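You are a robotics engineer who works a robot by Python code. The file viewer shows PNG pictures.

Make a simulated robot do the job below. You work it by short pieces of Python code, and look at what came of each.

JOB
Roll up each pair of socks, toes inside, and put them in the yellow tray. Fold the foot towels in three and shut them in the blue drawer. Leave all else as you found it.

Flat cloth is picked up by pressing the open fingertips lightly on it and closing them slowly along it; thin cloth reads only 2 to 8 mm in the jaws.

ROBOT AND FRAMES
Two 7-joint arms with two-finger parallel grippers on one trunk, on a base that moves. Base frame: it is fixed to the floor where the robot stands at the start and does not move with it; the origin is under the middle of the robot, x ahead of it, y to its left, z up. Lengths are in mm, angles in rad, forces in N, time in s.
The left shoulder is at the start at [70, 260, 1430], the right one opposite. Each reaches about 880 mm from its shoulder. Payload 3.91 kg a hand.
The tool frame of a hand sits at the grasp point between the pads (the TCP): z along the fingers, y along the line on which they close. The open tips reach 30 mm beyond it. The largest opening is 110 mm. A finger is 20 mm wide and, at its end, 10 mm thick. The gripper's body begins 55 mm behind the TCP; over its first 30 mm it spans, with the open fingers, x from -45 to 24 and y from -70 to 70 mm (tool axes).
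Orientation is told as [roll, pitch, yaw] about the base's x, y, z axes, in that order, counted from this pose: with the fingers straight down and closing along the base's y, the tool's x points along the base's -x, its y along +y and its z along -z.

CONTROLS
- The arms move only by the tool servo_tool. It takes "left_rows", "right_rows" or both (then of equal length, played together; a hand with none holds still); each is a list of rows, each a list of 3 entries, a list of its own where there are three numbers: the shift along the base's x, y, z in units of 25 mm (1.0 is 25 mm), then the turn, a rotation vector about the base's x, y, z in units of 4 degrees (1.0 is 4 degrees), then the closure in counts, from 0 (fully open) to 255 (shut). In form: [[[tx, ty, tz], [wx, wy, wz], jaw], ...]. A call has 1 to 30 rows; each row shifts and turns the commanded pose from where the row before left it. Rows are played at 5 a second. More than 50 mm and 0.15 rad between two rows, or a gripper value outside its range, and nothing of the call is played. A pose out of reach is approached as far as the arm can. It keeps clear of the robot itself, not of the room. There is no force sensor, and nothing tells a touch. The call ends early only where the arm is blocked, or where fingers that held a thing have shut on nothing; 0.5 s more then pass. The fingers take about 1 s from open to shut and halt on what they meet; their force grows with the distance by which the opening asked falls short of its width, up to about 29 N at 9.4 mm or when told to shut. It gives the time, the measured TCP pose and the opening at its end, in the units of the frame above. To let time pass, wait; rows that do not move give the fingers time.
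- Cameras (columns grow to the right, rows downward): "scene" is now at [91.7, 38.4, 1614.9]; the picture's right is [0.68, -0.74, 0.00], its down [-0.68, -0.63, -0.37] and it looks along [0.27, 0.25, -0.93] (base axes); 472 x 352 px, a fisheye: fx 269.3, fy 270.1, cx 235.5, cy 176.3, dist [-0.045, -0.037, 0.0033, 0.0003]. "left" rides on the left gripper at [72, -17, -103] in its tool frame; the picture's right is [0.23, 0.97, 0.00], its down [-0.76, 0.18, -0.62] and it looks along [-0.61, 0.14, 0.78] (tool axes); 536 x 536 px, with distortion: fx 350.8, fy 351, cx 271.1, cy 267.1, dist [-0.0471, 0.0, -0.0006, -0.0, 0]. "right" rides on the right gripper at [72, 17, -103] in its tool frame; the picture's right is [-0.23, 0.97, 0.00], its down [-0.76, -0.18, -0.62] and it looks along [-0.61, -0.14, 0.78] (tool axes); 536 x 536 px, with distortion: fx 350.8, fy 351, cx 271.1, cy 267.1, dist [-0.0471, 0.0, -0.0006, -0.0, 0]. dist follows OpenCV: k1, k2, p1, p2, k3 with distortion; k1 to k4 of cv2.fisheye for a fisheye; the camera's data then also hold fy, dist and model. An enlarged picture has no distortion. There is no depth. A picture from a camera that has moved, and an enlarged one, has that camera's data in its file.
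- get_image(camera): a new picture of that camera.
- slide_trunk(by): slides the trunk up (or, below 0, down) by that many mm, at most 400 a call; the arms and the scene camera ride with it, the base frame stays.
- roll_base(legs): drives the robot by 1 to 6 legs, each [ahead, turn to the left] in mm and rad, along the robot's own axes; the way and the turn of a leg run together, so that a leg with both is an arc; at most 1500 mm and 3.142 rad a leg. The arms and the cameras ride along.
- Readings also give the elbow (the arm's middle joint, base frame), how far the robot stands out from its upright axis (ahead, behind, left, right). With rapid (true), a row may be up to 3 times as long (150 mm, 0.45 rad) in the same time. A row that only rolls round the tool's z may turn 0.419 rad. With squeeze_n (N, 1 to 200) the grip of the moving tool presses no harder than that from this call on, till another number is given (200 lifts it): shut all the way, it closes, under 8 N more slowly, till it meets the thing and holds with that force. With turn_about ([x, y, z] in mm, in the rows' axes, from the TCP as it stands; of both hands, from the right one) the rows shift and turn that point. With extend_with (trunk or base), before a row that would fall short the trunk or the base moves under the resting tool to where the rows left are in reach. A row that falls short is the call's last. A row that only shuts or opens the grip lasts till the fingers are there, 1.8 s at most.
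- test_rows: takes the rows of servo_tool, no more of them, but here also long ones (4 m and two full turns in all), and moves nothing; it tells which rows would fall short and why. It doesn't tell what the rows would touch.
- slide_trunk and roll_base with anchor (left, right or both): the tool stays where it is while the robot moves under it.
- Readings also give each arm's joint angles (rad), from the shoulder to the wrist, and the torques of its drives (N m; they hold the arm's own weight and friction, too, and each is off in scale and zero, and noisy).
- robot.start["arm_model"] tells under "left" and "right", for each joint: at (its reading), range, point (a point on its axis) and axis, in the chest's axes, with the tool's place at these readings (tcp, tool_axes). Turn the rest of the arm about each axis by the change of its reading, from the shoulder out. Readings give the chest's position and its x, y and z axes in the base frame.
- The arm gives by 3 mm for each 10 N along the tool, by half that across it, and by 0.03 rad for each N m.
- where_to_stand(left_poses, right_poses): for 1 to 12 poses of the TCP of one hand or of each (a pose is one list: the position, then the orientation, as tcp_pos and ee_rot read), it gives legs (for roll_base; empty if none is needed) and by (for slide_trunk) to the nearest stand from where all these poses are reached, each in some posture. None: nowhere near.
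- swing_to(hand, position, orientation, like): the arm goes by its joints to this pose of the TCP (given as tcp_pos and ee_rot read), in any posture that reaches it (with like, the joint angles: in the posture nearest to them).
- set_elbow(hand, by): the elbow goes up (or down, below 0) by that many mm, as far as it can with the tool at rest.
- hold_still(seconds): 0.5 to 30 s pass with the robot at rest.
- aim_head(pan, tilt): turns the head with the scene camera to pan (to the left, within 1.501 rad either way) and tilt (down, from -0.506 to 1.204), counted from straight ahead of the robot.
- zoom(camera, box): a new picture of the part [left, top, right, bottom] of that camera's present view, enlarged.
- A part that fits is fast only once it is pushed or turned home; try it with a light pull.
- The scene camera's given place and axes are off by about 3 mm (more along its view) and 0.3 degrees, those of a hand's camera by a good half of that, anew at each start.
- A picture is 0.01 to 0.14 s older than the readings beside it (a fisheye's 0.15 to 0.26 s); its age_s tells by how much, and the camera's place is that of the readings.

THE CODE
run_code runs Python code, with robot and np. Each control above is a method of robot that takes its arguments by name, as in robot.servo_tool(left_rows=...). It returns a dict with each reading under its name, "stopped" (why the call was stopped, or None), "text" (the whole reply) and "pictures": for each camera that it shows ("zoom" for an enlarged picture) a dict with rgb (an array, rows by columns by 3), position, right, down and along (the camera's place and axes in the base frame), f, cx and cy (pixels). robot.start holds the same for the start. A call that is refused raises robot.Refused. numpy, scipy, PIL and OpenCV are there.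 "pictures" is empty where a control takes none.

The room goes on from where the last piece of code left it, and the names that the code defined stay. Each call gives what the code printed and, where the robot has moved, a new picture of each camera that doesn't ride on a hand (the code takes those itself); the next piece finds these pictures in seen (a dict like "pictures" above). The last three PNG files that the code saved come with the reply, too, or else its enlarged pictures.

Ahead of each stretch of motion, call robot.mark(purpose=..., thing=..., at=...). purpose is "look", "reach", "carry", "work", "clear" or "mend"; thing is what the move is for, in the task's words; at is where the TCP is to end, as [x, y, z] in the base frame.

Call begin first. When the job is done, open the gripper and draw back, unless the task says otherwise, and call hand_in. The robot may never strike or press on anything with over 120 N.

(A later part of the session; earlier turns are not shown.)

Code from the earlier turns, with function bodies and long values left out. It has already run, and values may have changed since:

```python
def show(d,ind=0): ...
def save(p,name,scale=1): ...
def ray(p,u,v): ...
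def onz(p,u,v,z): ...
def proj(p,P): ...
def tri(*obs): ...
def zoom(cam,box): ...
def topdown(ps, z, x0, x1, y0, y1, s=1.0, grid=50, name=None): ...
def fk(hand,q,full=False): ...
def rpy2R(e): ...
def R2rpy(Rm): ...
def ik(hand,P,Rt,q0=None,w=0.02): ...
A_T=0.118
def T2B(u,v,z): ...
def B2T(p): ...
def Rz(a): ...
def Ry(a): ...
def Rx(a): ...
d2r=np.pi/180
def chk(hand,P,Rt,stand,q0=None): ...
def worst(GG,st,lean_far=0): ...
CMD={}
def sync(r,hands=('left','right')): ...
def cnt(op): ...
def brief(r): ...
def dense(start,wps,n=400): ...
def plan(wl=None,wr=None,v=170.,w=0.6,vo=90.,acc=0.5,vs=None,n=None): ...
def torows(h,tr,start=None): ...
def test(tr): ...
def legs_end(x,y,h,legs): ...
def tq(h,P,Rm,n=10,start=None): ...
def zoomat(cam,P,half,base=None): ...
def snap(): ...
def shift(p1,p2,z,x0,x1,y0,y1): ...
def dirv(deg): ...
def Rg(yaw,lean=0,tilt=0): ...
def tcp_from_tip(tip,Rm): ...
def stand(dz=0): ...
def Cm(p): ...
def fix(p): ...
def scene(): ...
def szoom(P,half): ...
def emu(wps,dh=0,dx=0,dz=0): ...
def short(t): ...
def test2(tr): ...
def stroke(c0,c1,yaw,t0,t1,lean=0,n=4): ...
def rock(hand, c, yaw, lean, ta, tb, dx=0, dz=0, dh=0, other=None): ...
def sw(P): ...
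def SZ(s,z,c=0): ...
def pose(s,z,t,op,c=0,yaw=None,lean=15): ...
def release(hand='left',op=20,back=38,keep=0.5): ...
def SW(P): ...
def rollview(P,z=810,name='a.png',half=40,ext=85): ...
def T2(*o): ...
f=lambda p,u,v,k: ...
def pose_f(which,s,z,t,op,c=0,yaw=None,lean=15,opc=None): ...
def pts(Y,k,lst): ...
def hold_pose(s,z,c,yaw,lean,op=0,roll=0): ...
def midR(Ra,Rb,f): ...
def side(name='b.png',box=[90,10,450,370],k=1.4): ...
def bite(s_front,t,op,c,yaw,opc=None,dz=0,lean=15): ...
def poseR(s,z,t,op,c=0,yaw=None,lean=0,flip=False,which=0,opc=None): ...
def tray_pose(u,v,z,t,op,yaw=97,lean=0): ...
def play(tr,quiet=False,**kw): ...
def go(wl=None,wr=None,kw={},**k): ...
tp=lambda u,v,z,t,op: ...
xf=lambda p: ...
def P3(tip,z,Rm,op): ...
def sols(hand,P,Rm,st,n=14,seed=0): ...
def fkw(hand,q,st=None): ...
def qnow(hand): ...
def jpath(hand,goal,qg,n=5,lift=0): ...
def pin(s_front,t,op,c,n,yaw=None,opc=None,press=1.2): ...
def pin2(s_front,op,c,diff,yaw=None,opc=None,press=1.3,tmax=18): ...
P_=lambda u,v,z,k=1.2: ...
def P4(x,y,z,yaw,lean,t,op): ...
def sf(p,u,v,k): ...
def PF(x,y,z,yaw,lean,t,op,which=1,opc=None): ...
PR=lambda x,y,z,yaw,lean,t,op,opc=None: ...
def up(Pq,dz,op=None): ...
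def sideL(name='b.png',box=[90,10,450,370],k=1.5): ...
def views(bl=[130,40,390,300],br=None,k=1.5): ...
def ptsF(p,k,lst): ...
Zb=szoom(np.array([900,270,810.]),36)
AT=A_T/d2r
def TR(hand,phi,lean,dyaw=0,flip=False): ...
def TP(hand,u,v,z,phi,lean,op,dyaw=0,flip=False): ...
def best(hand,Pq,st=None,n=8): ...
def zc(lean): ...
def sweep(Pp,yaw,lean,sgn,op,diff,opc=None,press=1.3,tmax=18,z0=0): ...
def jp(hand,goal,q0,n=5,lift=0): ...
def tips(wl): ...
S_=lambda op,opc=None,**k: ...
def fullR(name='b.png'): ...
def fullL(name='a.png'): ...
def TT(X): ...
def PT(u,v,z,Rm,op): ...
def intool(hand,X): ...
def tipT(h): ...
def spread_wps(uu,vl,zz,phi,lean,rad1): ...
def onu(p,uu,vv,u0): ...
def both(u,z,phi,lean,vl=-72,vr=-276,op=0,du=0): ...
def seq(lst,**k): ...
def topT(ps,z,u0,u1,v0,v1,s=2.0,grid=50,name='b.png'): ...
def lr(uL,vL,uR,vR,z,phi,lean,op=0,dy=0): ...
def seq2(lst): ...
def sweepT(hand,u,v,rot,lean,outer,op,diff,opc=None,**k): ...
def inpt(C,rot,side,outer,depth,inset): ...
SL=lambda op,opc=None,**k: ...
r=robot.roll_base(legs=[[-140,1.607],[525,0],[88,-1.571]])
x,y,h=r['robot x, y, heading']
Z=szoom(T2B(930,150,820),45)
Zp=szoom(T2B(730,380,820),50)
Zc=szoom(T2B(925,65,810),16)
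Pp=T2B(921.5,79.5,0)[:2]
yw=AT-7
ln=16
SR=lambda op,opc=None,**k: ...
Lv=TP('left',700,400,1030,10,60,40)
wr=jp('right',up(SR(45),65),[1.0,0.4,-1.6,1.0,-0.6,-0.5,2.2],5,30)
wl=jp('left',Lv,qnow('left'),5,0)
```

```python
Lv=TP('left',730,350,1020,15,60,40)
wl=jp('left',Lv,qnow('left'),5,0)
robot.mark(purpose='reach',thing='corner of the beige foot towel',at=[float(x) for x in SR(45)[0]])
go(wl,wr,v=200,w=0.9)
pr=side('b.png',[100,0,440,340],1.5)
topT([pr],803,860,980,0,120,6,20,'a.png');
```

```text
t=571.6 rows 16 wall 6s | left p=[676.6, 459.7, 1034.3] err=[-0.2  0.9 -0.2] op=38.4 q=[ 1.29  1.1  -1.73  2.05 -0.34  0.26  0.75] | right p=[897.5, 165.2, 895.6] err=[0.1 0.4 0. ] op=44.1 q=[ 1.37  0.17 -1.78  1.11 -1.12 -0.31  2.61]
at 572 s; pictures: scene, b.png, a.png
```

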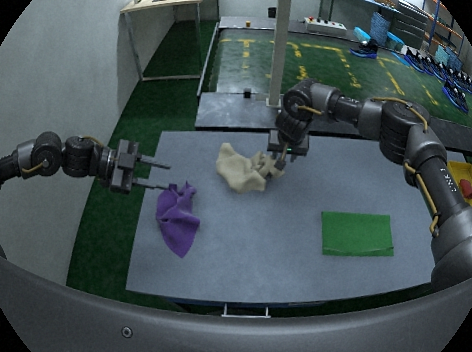

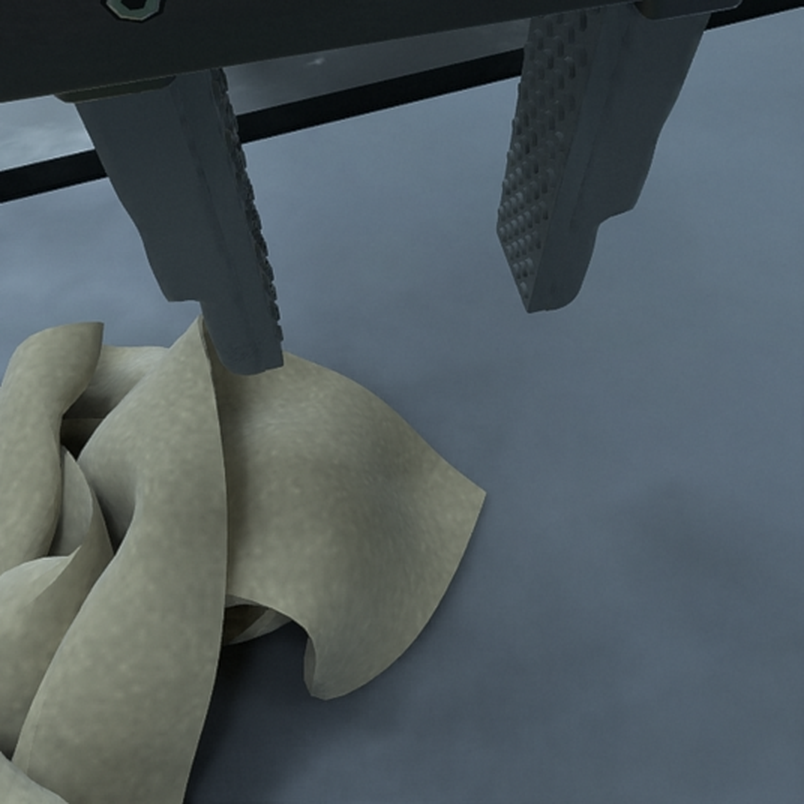

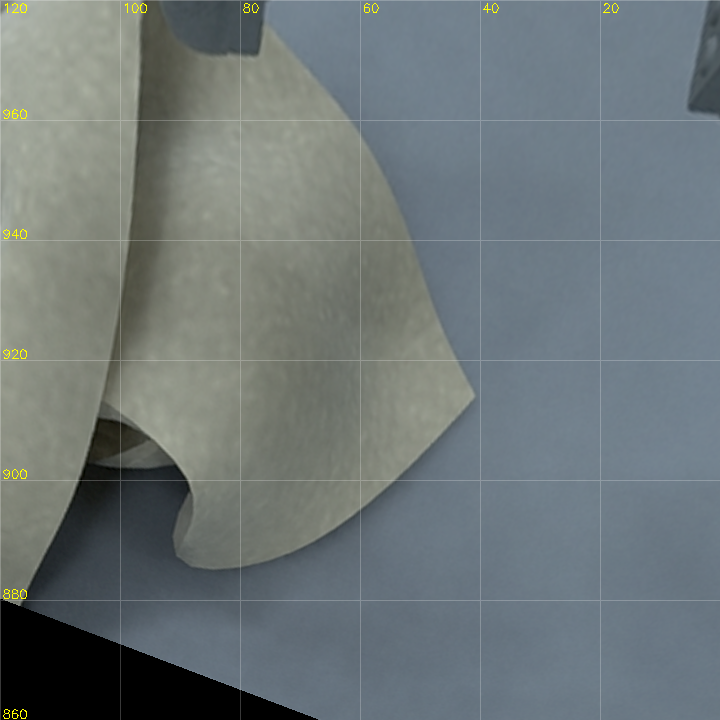

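```python
Pp=T2B(922,75,0)[:2];k=dict(press=1.0,tmax=6)
go(None,[up(SR(48),32),up(SR(48),8),SR(48,**k)],vs=[90,60,25])
pr=side('b.png',[130,40,410,320],1.5)
```

```text
t=573.3 rows 8 wall 7s | right p=[898.6, 159.3, 835.7] err=[0.2 0.4 4.8] op=47.5 q=[ 1.27  0.13 -1.84  0.96 -0.97 -0.3   2.51]
at 573 s; pictures: scene, b.png
```

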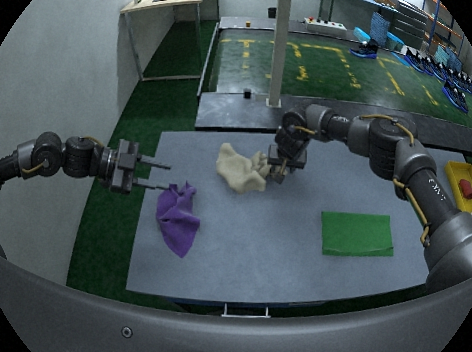

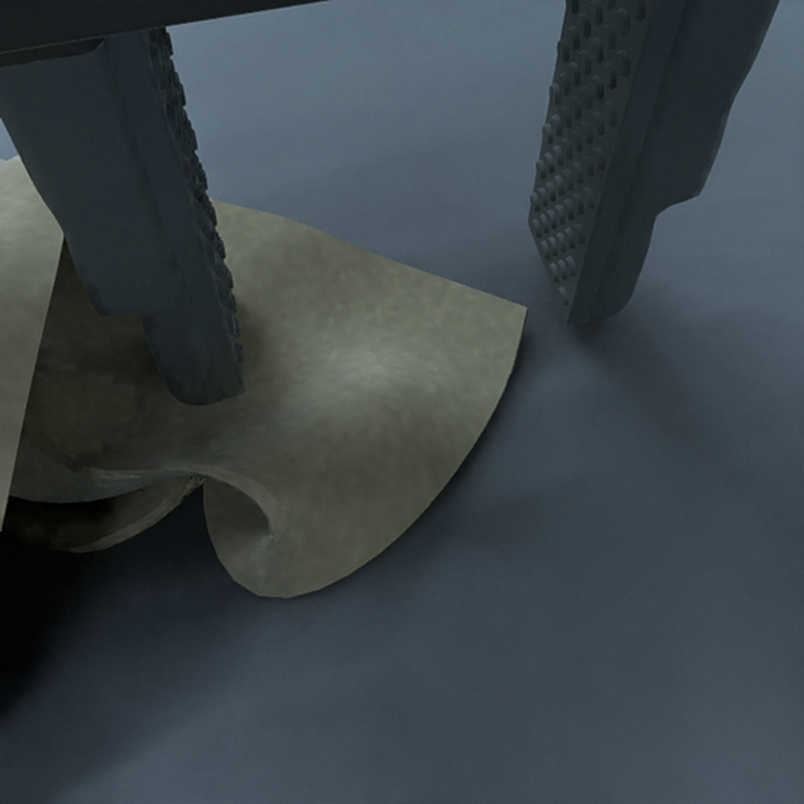

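```python
SR=lambda op,opc=None,**k:sweep(Pp,yw,ln,1,op,4.2,opc,**k)
k=dict(press=0.8,tmax=14)
go(None,[SR(47,**k),SR(36,**k),SR(24,**k),SR(14,**k),up(SR(8,**k),1),up(SR(4,0,**k),2)],v=40,vo=24)
pr=side('b.png',[160,60,380,280],1.5)
robot.mark(purpose='carry',thing='beige foot towel',at=[float(x) for x in T2B(865,30,1250)])
T=tipT('right')
go(None,[PT(T[0]-3,T[1]-3,865,Rg(yw+3,18,10),0)],v=70)
pr=side('a.png',[100,0,440,340],1.5)
```

```text
t=576.6 rows 13 wall 22s | right p=[898.4, 173.7, 834.5] err=[-0.1 -0.4 -0.1] op=2.7 q=[ 1.22  0.25 -1.76  1.07 -0.8  -0.23  2.46]
 t=578.4 rows 7 wall 12s | right p=[895.7, 172.2, 892.8] err=[ 0.6 -0.2 -0.3] op=2.7 q=[ 1.34  0.28 -1.76  1.24 -0.94 -0.29  2.54]
at 578 s; pictures: scene, b.png, a.png
```

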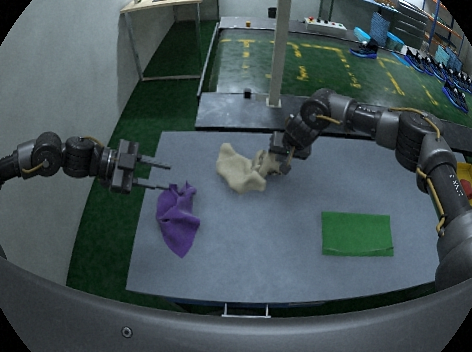

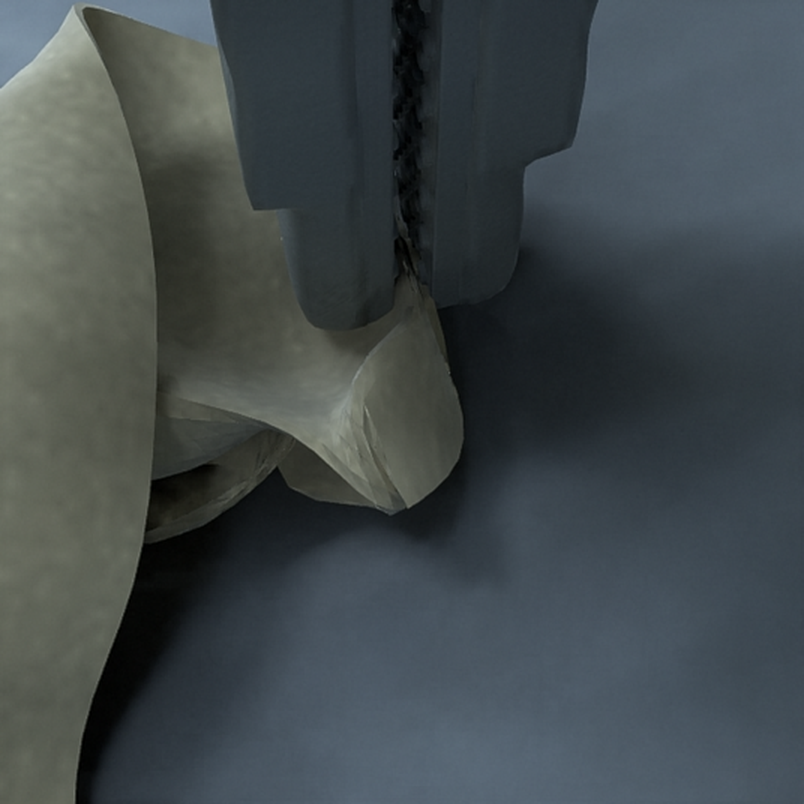

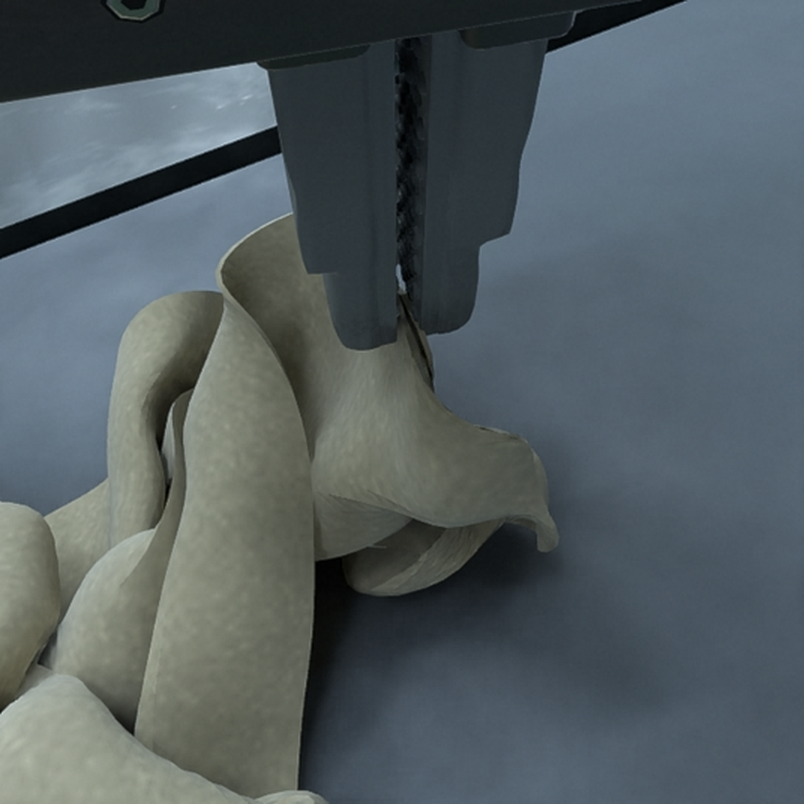

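```python
R1=TR('right',45,28);R0_=CMD['right'][1]
wr=[PT(905,85,980,midR(R0_,R1,0.3),0),PT(890,85,1110,midR(R0_,R1,0.65),0),PT(875,55,1230,midR(R0_,R1,0.95),0),PT(870,20,1272,R1,0),PT(870,5,1210,R1,0)]
s=test2(plan(None,wr,v=170));print(s)
if s=='OK':
    go(None,wr,vs=[170,180,180,150,90])
    pl=fullL('a.png');Z=szoom(T2B(870,30,1020),80);save(Z,'c.png',1.7)
```

```text
OK
 t=583.3 rows 23 wall 25s | right p=[847.1, 91.0, 1228.1] err=[ 0.7 -0.2 -0.6] op=2.7 q=[ 1.93  0.87 -1.74  2.09 -0.79 -0.24  0.99]
at 584 s; pictures: scene, a.png, c.png
```

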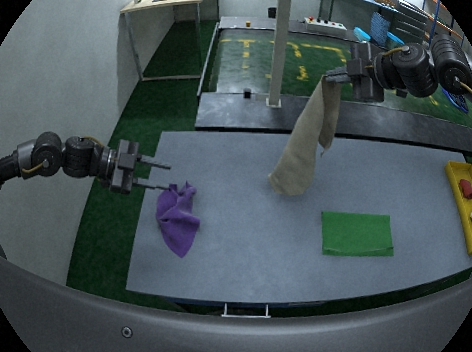

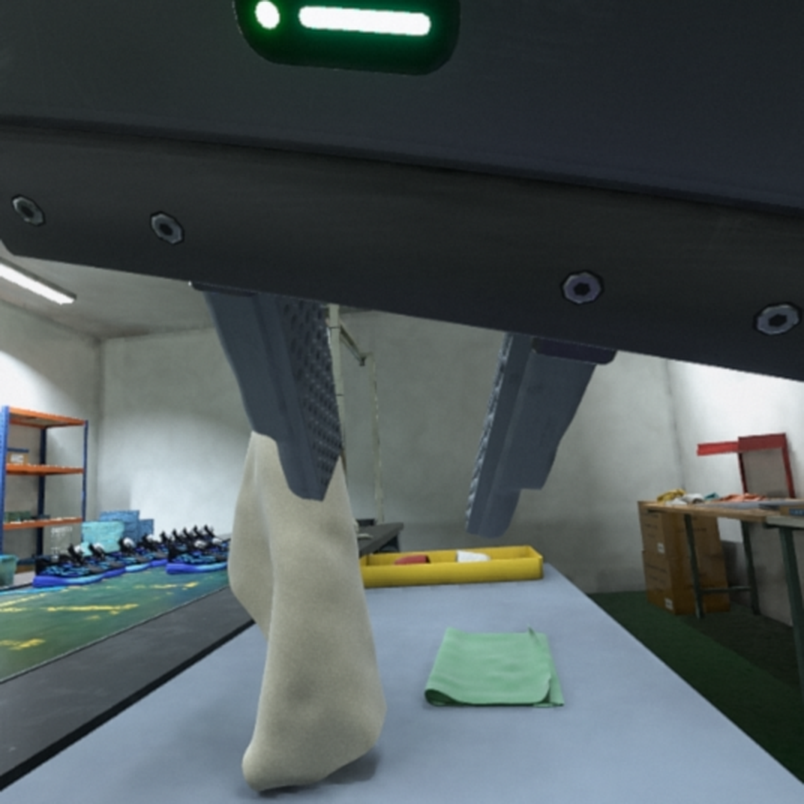

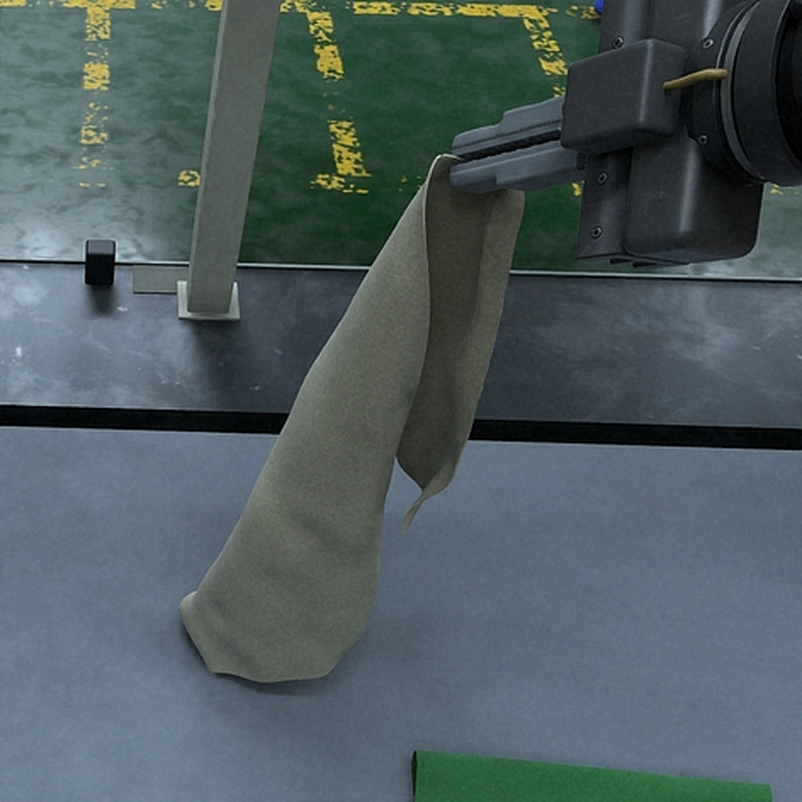

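```python
R1=CMD['right'][1]
for sg in(1,-1):
    wr=[PT(870,8,1255,R1@Rz(sg*15*d2r),0),PT(870,12,1272,R1@Rz(sg*60*d2r),0),PT(870,16,1272,R1@Rz(sg*110*d2r),0),PT(870,20,1272,R1@Rz(sg*160*d2r),0),PT(870,20,1255,R1@Rz(sg*179*d2r),0),PT(870,20,1215,R1@Rz(sg*180*d2r),0)]
    s=test2(plan(None,wr,v=90,w=1.0));print(sg,s)
    if s=='OK': break
if s=='OK':
    robot.mark(purpose='work',thing='beige foot towel',at=[float(x) for x in wr[-1][0]])
    go(None,wr,v=90,w=1.0)
    pl=fullL('a.png');Z=szoom(T2B(870,50,1020),80);save(Z,'c.png',1.7)
```

```text
1 row 18, 19, 20, 21, 22, 23, 24, 25 (row 18: joint 5, 7 at its end (1 is at the shoulder); short by 2.0 mm and 0.14 rad; another po
-1 OK
 t=593.0 rows 29 wall 34s | right p=[844.2, 106.2, 1233.3] err=[-0.5  0.1 -0.4] op=2.7 q=[ 2.09  0.8  -1.96  2.1  -0.66 -0.24 -2.08]
at 594 s; pictures: scene, a.png, c.png
```

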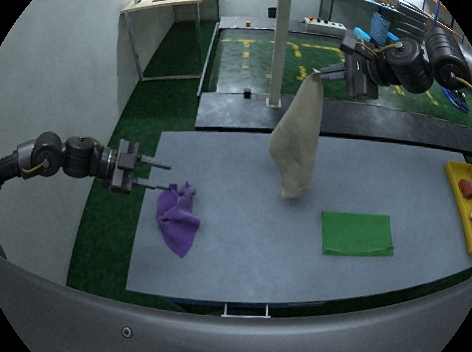

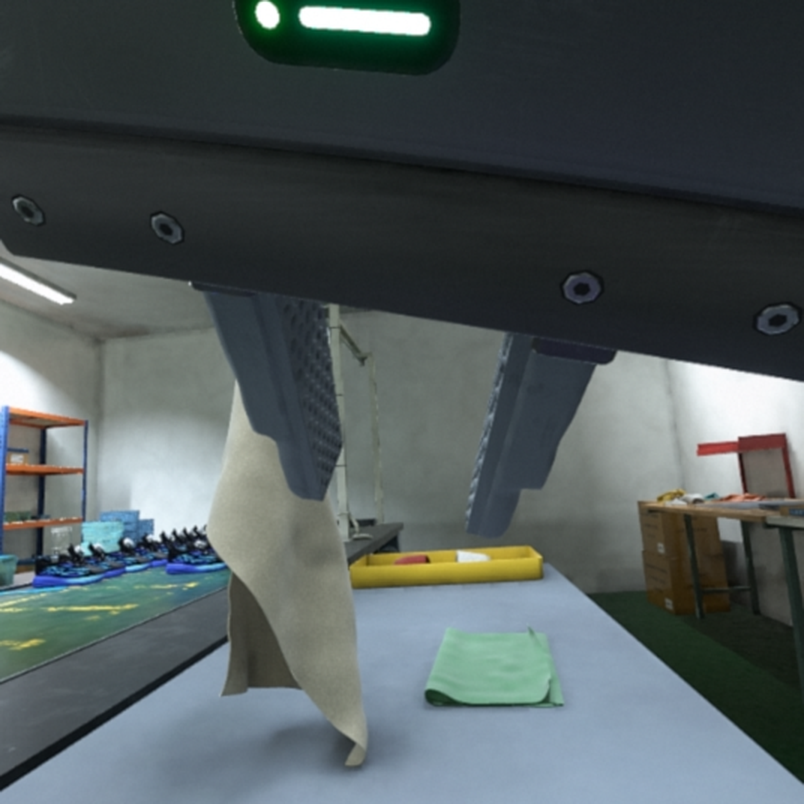

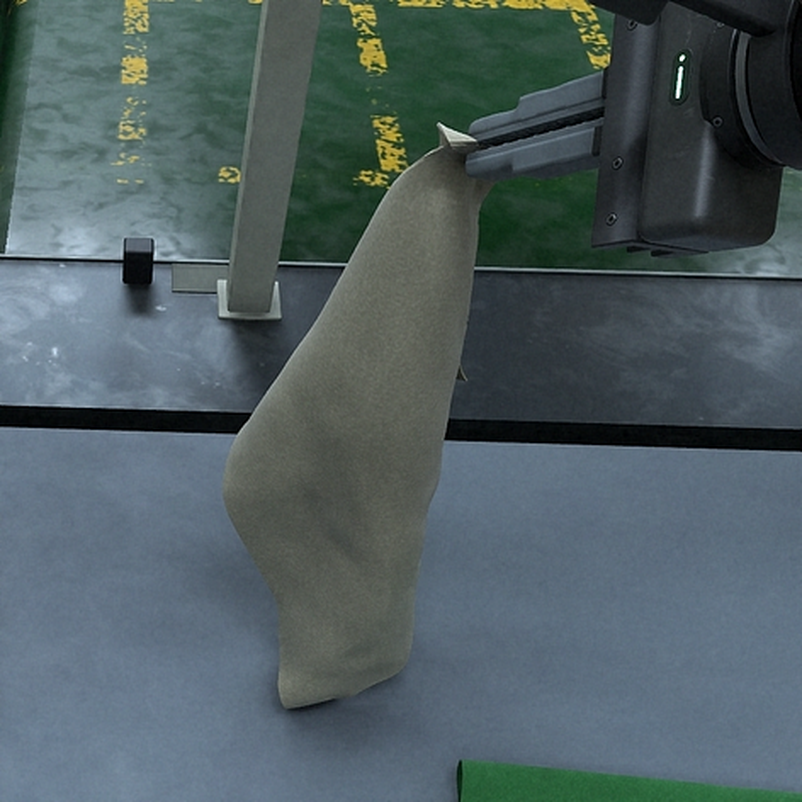

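```python
R2=CMD['right'][1];R1=R2@Rz(np.pi);RN=Rg(AT+12,50,0)
wr=[PT(870,28,1255,R2@Rz(15*d2r),0),PT(872,42,1268,R2@Rz(70*d2r),0),PT(875,58,1268,R2@Rz(125*d2r),0),PT(880,74,1268,R1,0),PT(885,90,1268,midR(R1,RN,0.55),0),PT(890,100,1255,RN,0),PT(890,100,1212,RN,0)]
s=test2(plan(None,wr,v=90,w=1.1));print(s)
if s=='OK':
    robot.mark(purpose='mend',thing='beige foot towel',at=[float(x) for x in wr[-1][0]])
    go(None,wr,v=90,w=1.1)
    pl=fullL('a.png');Z=szoom(T2B(880,110,1020),80);save(Z,'c.png',1.7)
```

```text
OK
 t=602.9 rows 39 wall 47s | right p=[850.1, 196.6, 1230.9] err=[-0.2 -0.1 -0.4] op=2.7 q=[ 2.03  0.34 -1.79  2.   -1.22 -0.5   3.  ]
at 603 s; pictures: scene, a.png, c.png
```

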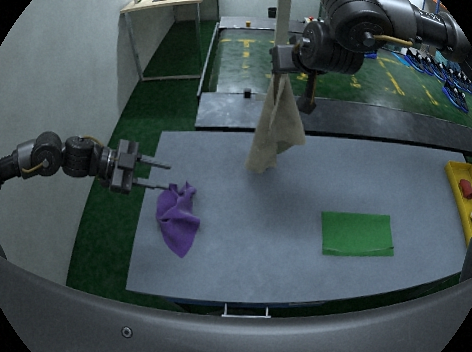

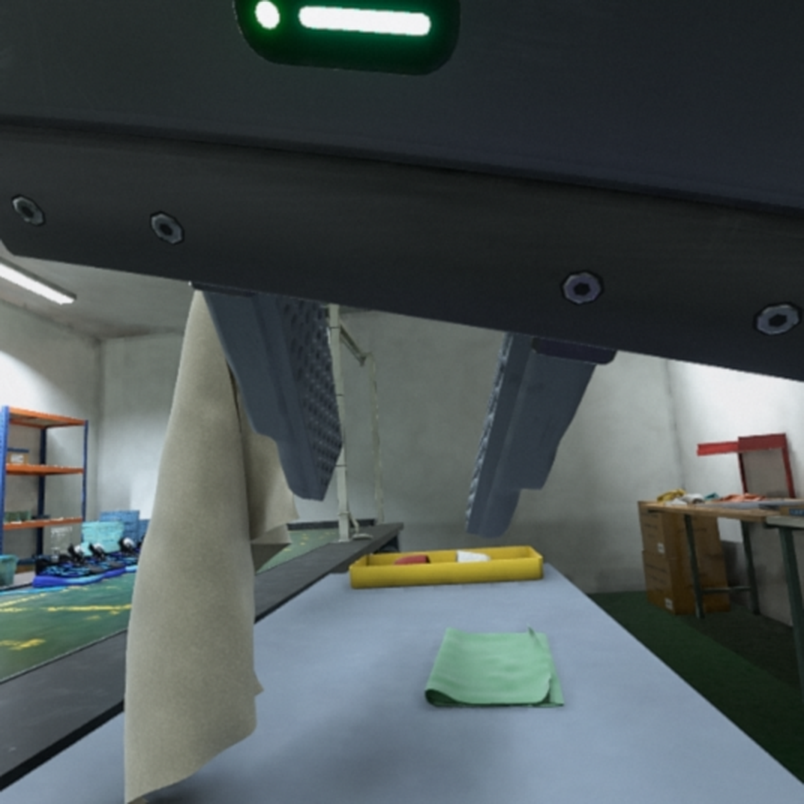

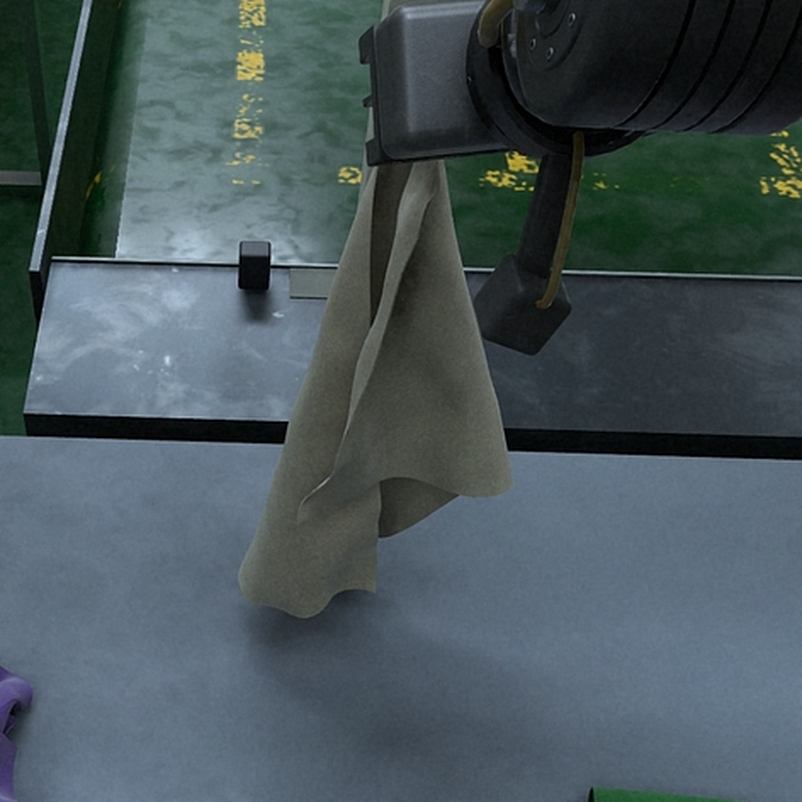

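```python
for z in(990,1005,1020): X=TT(onz(*f(Z,300,520,1.7),z));print(X,np.linalg.norm(X-tipT('right')))
Rm=Rg(AT-52,78,0);d=Rm[:,2]
Pg=PT(858,128,1018,Rm,40);Pp=(Pg[0]-d*100+[0,0,5],Rm,40)
wl=[PT(750,290,1030,midR(CMD['left'][1],Rm,0.55),40),Pp];tips(wl)
s=test2(plan(wl+[Pg],None,v=150));print(s)
robot.mark(purpose='reach',thing='second corner of the beige foot towel',at=[float(x) for x in Pg[0]])
go(wl,None,v=150)
pl=fullL('a.png');Z=szoom(T2B(860,120,1010),34);save(Z,'c.png',1.7)
```

```text
[842.9 144.1 990. ] 231.1865480515681
[ 829.9  145.3 1005. ] 220.2568954652726
[ 817.   146.5 1020. ] 210.60686123676032
[ 711.  376. 1030.] [ 0.49 -0.81 -0.32] 40
[ 768.  298. 1044.] [ 0.69 -0.69 -0.21] 40
OK
 t=607.1 rows 10 wall 8s | left p=[747.2, 318.5, 1049.4] err=[-0.2  0.1 -0.6] op=38.4 q=[ 0.95  0.73 -1.6   2.11  0.25 -0.48  0.97]
at 607 s; pictures: scene, a.png, c.png
```

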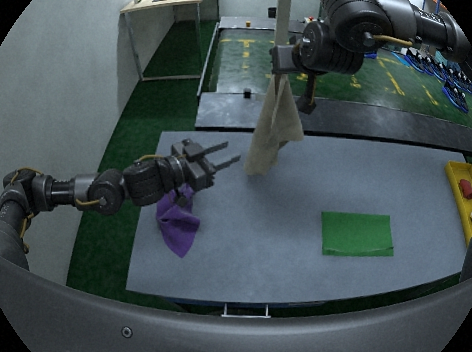

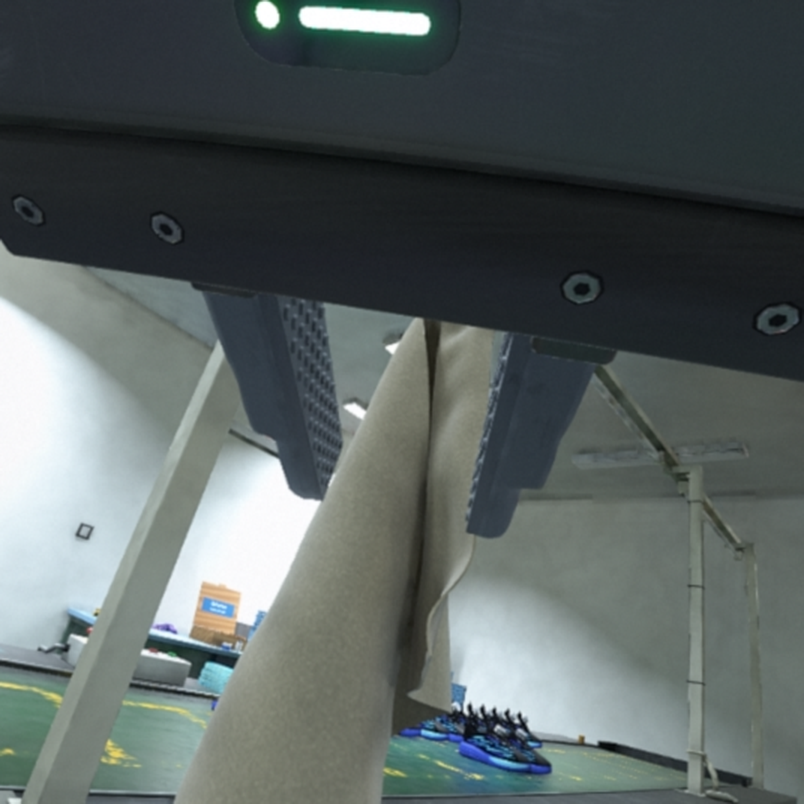

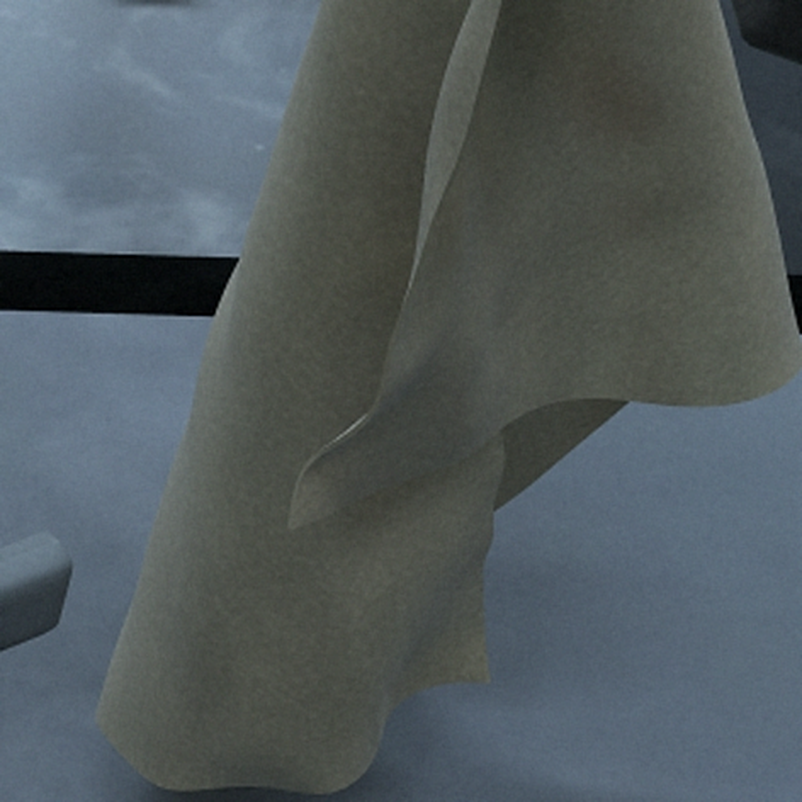

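```python
pl=sideL('a.png',[180,50,320,190],1.5);Z=szoom(T2B(850,130,1010),20);save(Z,'c.png',1.7)
```

```text
at 607 s; pictures: a.png, c.png
```

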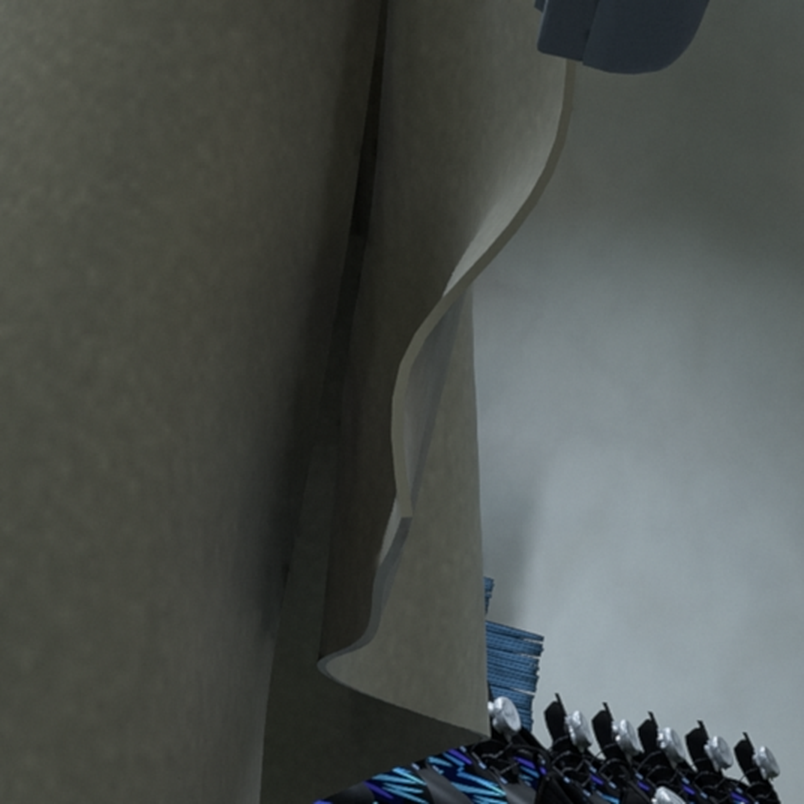

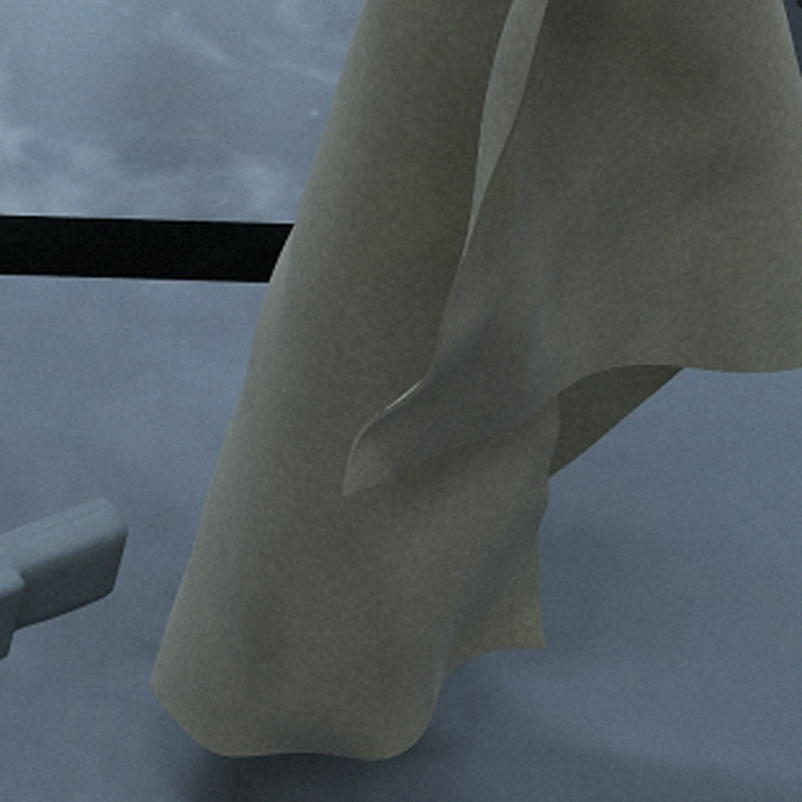

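```python
for nm,a,b in[('B',(343,496),(405,513)),('short 1',(360,430),(403,375)),('short 2',(425,380),(455,292)),('long bend',(620,366),(322,662))]:
    X,e=tri(f(Z,*a,1.7),sf(pl,*b,1.5));print(nm,TT(X),e,np.round(np.linalg.norm(B2T(X)-tipT('right'))))
```

```text
B [ 826.3  140.7 1003.9] [0.2, 0.2] 221.0
short 1 [ 833.2  137.4 1017.2] [1.0, 1.0] 206.0
short 2 [ 838.7  124.1 1028.1] [1.0, 1.0] 192.0
long bend [887.4  72.8 984.6] [0.9, 0.9] 229.0
at 607 s; pictures: none, as the robot has not moved
```

```python
Rm=Rg(AT-50,78,0);d=Rm[:,2]
Pg=PT(840,124.5,1012,Rm,34)
go([(Pg[0]-d*45,Rm,36),Pg],None,vs=[90,55])
pl=sideL('a.png',[150,60,390,300],1.5);Z=szoom(T2B(840,130,1010),14);save(Z,'c.png',1.5)
```

```text
t=609.4 rows 10 wall 9s | left p=[797.9, 242.5, 1017.8] err=[-0.2 -0.1 -0.4] op=35.5 q=[ 0.93  0.47 -1.59  1.84  0.26 -0.5   0.96]
at 610 s; pictures: scene, a.png, c.png
```

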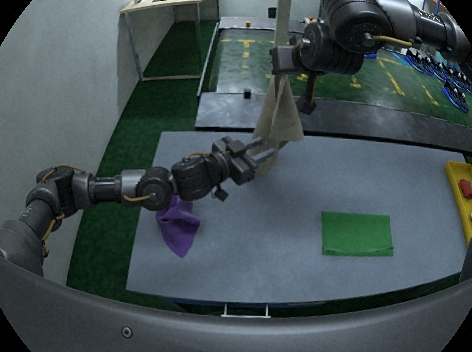

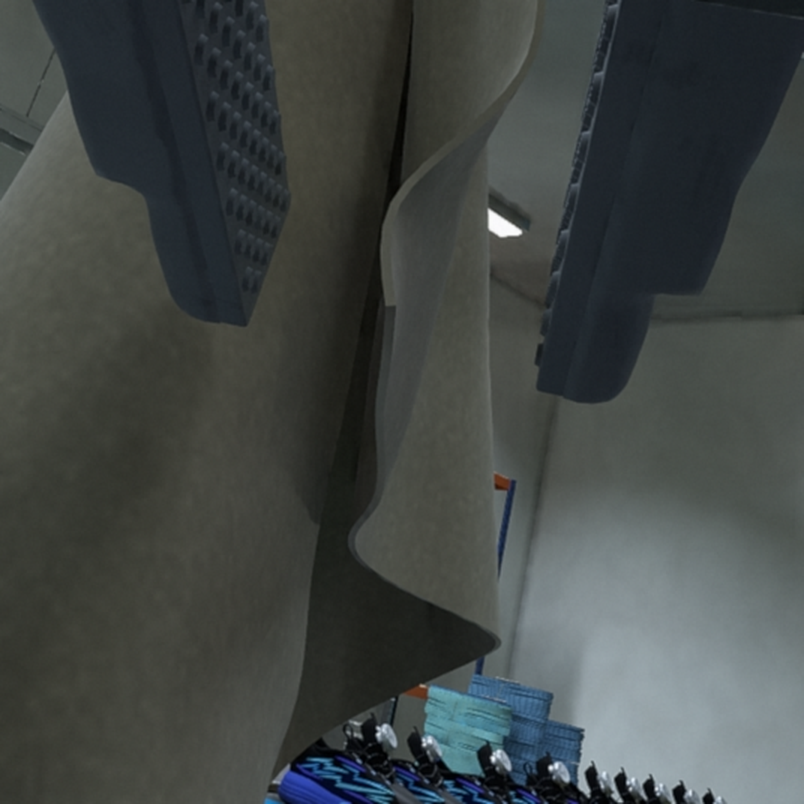

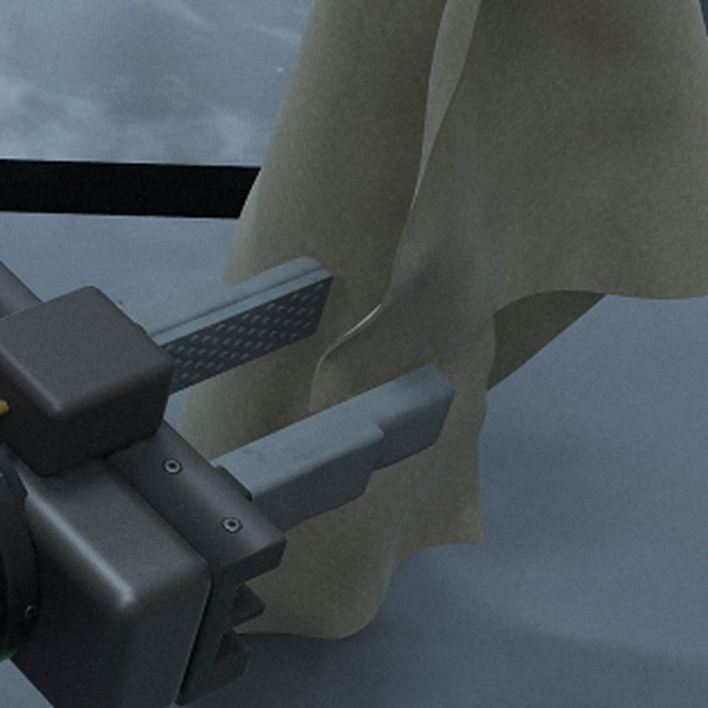

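```python
go([(CMD['left'][0],CMD['left'][1],0)],None,vo=35)
pl=sideL('a.png',[170,70,370,270],1.5)
def stT(u0,v0,dz): 
    P=T2B(u0,v0,0);return (P[0],P[1],A_T,1430.5+dz)
for dz in(-120,-40):
  st=stT(50,189,dz)
  for u,z in[(485,1160),(620,1080),(745,935)]:
    for phi,lean,ry,rl in[(10,35,35,35),(25,25,20,40)]:
        print(dz,u,phi,lean,best('left',TP('left',u,200,z,phi,lean,0),st,4),'|',best('right',PT(u,-3,z,Rg(AT+ry,rl,10),0),st,4))
```

```text
t=611.3 rows 8 wall 4s | left p=[798.8, 242.8, 1018.0] err=[ 0.7  0.2 -0.2] op=1.9 q=[ 0.93  0.47 -1.59  1.84  0.26 -0.5   0.97]
-120 485 10 35 0.03 [ 1.49  0.42 -1.05  2.24 -1.44 -0.05  1.75] | none
-120 485 25 25 none | none
-120 620 10 35 0.58 [ 1.64  0.44 -1.65  1.72 -0.88  0.07  1.26] | 0.50 [ 1.75  0.85 -1.81  2.01 -0.82 -0.12  2.15]
-120 620 25 25 0.47 [ 1.68  0.37 -1.67  1.88 -1.   -0.3   1.36] | 0.03 [ 1.16  0.75 -0.92  2.13 -1.44 -0.52  2.4 ]
-120 745 10 35 0.55 [ 1.42  0.14 -1.81  0.85 -0.72  0.38  0.8 ] | 0.56 [ 1.18  0.59 -1.29  1.25 -0.9  -0.12  1.49]
-120 745 25 25 0.62 [ 1.39  0.22 -1.72  1.17 -0.72 -0.14  0.78] | 0.70 [ 1.09  0.63 -1.25  1.46 -0.77 -0.42  1.72]
-40 485 10 35 0.03 [ 1.27  0.42 -1.07  2.23 -1.44 -0.24  1.61] | 0.03 [ 2.23  0.78 -2.54  2.48 -0.38 -0.38  2.35]
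-40 485 25 25 none | none
-40 620 10 35 0.61 [ 1.63  0.4  -1.95  1.68 -0.58  0.05  1.24] | 0.57 [ 1.44  0.85 -1.65  1.94 -0.8  -0.25  1.97]
-40 620 25 25 0.63 [ 1.55  0.36 -1.78  1.83 -0.84 -0.4   1.23] | 0.44 [ 1.31  0.85 -1.51  2.07 -0.85 -0.59  2.21]
-40 745 10 35 0.43 [ 1.3   0.03 -2.01  0.61 -0.51  0.53  0.83] | 0.80 [ 1.15  0.53 -1.52  1.1  -0.66 -0.01  1.46]
-40 745 25 25 0.57 [ 1.19  0.17 -1.6   0.97 -0.66 -0.17  0.54] | 0.82 [ 0.89  0.55 -1.11  1.28 -0.64 -0.41  1.46]
at 611 s; pictures: scene, a.png
```

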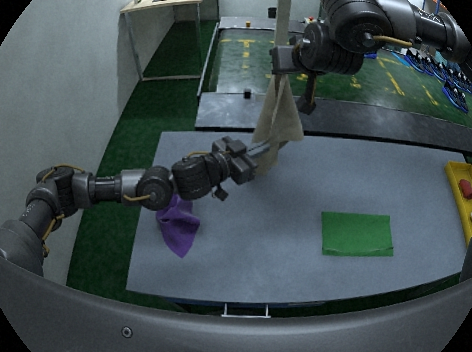

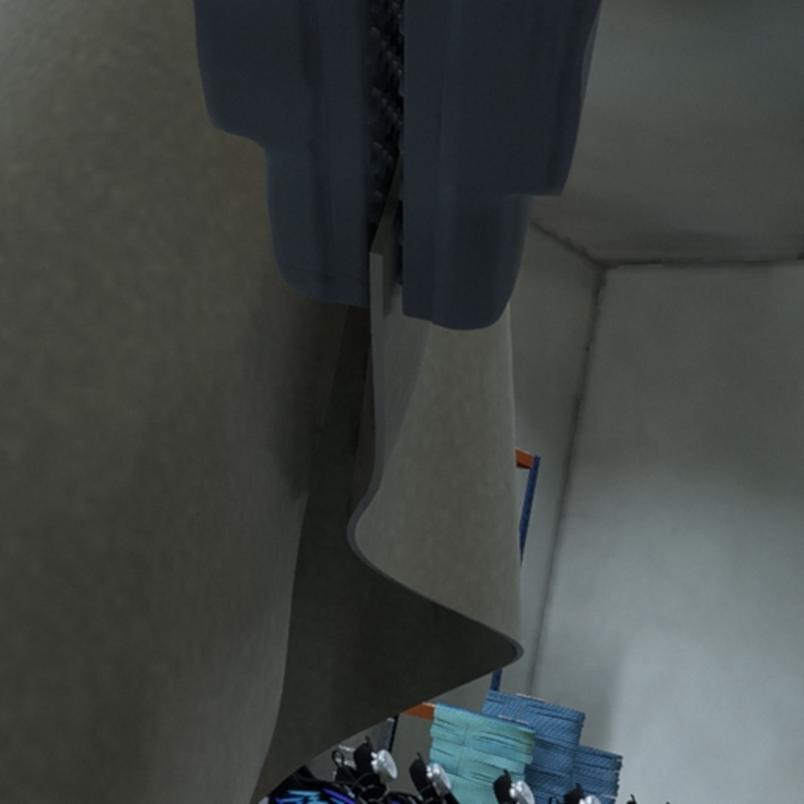

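```python
for dz in(-120,):
  st=stT(-5,189,dz)
  for u,z,opts in[(480,1160,[(10,35,45,40),(15,25,55,45),(0,25,35,30)]),(745,935,[(25,25,20,35),(35,20,30,45)]),(640,820,[(30,18,0,20),(35,18,-10,20)])]:
    for phi,lean,ry,rl in opts:
        print(dz,u,phi,lean,best('left',TP('left',u,200,z,phi,lean,0),st,4),'|',ry,rl,best('right',PT(u,-3,z,Rg(AT+ry,rl,10),0),st,4))
```

```text
-120 480 10 35 0.43 [ 2.06  0.46 -1.96  2.08 -0.61  0.09  1.66] | 45 40 0.20 [ 2.14  0.99 -2.06  2.31 -0.68 -0.01  2.2 ]
-120 480 15 25 0.03 [ 1.67  0.35 -1.26  2.06 -1.44 -0.07  1.67] | 55 45 0.26 [ 1.81  1.09 -1.66  2.25 -0.79  0.1   1.95]
-120 480 0 25 0.03 [ 1.66  0.33 -1.26  1.84 -1.44  0.19  1.57] | 35 30 0.03 [ 1.59  0.85 -1.13  2.28 -1.44  0.02  2.47]
-120 745 25 25 0.47 [ 1.39  0.07 -1.74  0.77 -0.71  0.07  0.64] | 20 35 0.56 [ 1.16  0.45 -1.16  1.05 -0.91 -0.3   1.55]
-120 745 35 20 0.55 [ 1.32  0.14 -1.61  0.99 -0.67 -0.3   0.56] | 30 45 0.86 [ 1.18  0.56 -1.4   1.15 -0.6  -0.09  1.51]
-120 640 30 18 0.61 [ 1.14  0.21 -1.72  1.23 -0.57 -0.49  0.65] | 0 20 0.36 [ 0.82  0.39 -0.82  1.19 -1.1  -0.75  1.78]
-120 640 35 18 0.63 [ 1.12  0.23 -1.76  1.28 -0.46 -0.58  0.6 ] | -10 20 0.36 [ 0.79  0.36 -0.77  1.21 -1.1  -0.87  1.92]
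at 611 s; pictures: none, as the robot has not moved
```

```python
def spread2(Lf,Rf,RL,RR,slack=8):
    L0,R0p=tipT('left'),tipT('right');Lf,Rf=np.array(Lf,float),np.array(Rf,float);D0,D1=L0-R0p,Lf-Rf;r0,r1=np.linalg.norm(D0),np.linalg.norm(D1);D0/=r0;D1/=r1;ang=np.arccos(D0@D1)
    hi='left' if L0[2]>R0p[2] else 'right';wl=[];wr=[]
    for f_ in(0.25,0.5,0.75,1):
        dd=(np.sin((1-f_)*ang)*D0+np.sin(f_*ang)*D1)/np.sin(ang)*(r0+(r1-r0)*f_-slack*np.sin(np.pi*f_))
        if hi=='right': Rp=R0p*(1-f_)+Rf*f_;Lp=Rp+dd
        else: Lp=L0*(1-f_)+Lf*f_;Rp=Lp-dd
        wl.append(PT(*Lp,midR(CMD['left'][1],RL,f_),0));wr.append(PT(*Rp,midR(CMD['right'][1],RR,f_),0))
    print('r0',r0);return wl,wr
wl,wr=spread2((800,205,1240),(800,3,1240),TR('left',20,33),Rg(AT+45,45,10))
s=test2(plan(wl,wr,v=150));print(s)
if s=='OK':
    robot.mark(purpose='work',thing='beige foot towel',at=[float(x) for x in wl[-1][0]])
    go(wl,wr,v=150)
    Z=szoom(T2B(800,105,1060),95);save(Z,'c.png',1.7);pl=fullL('a.png');pr=fullR('b.png')
```

```text
r0 207.60599702320738
OK
 t=614.2 rows 12 wall 14s | left p=[759.1, 310.6, 1263.3] err=[-0.7 -2.4 -0.3] op=1.9 q=[ 2.    0.49 -1.58  1.97 -0.99  0.1   1.54] | right p=[783.4, 81.4, 1261.6] err=[-0.4  3.2  0.7] op=3.1 q=[ 2.    0.96 -1.65  2.14 -0.87  0.12  2.2 ]
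at 615 s; pictures: scene, c.png, a.png, b.png
```

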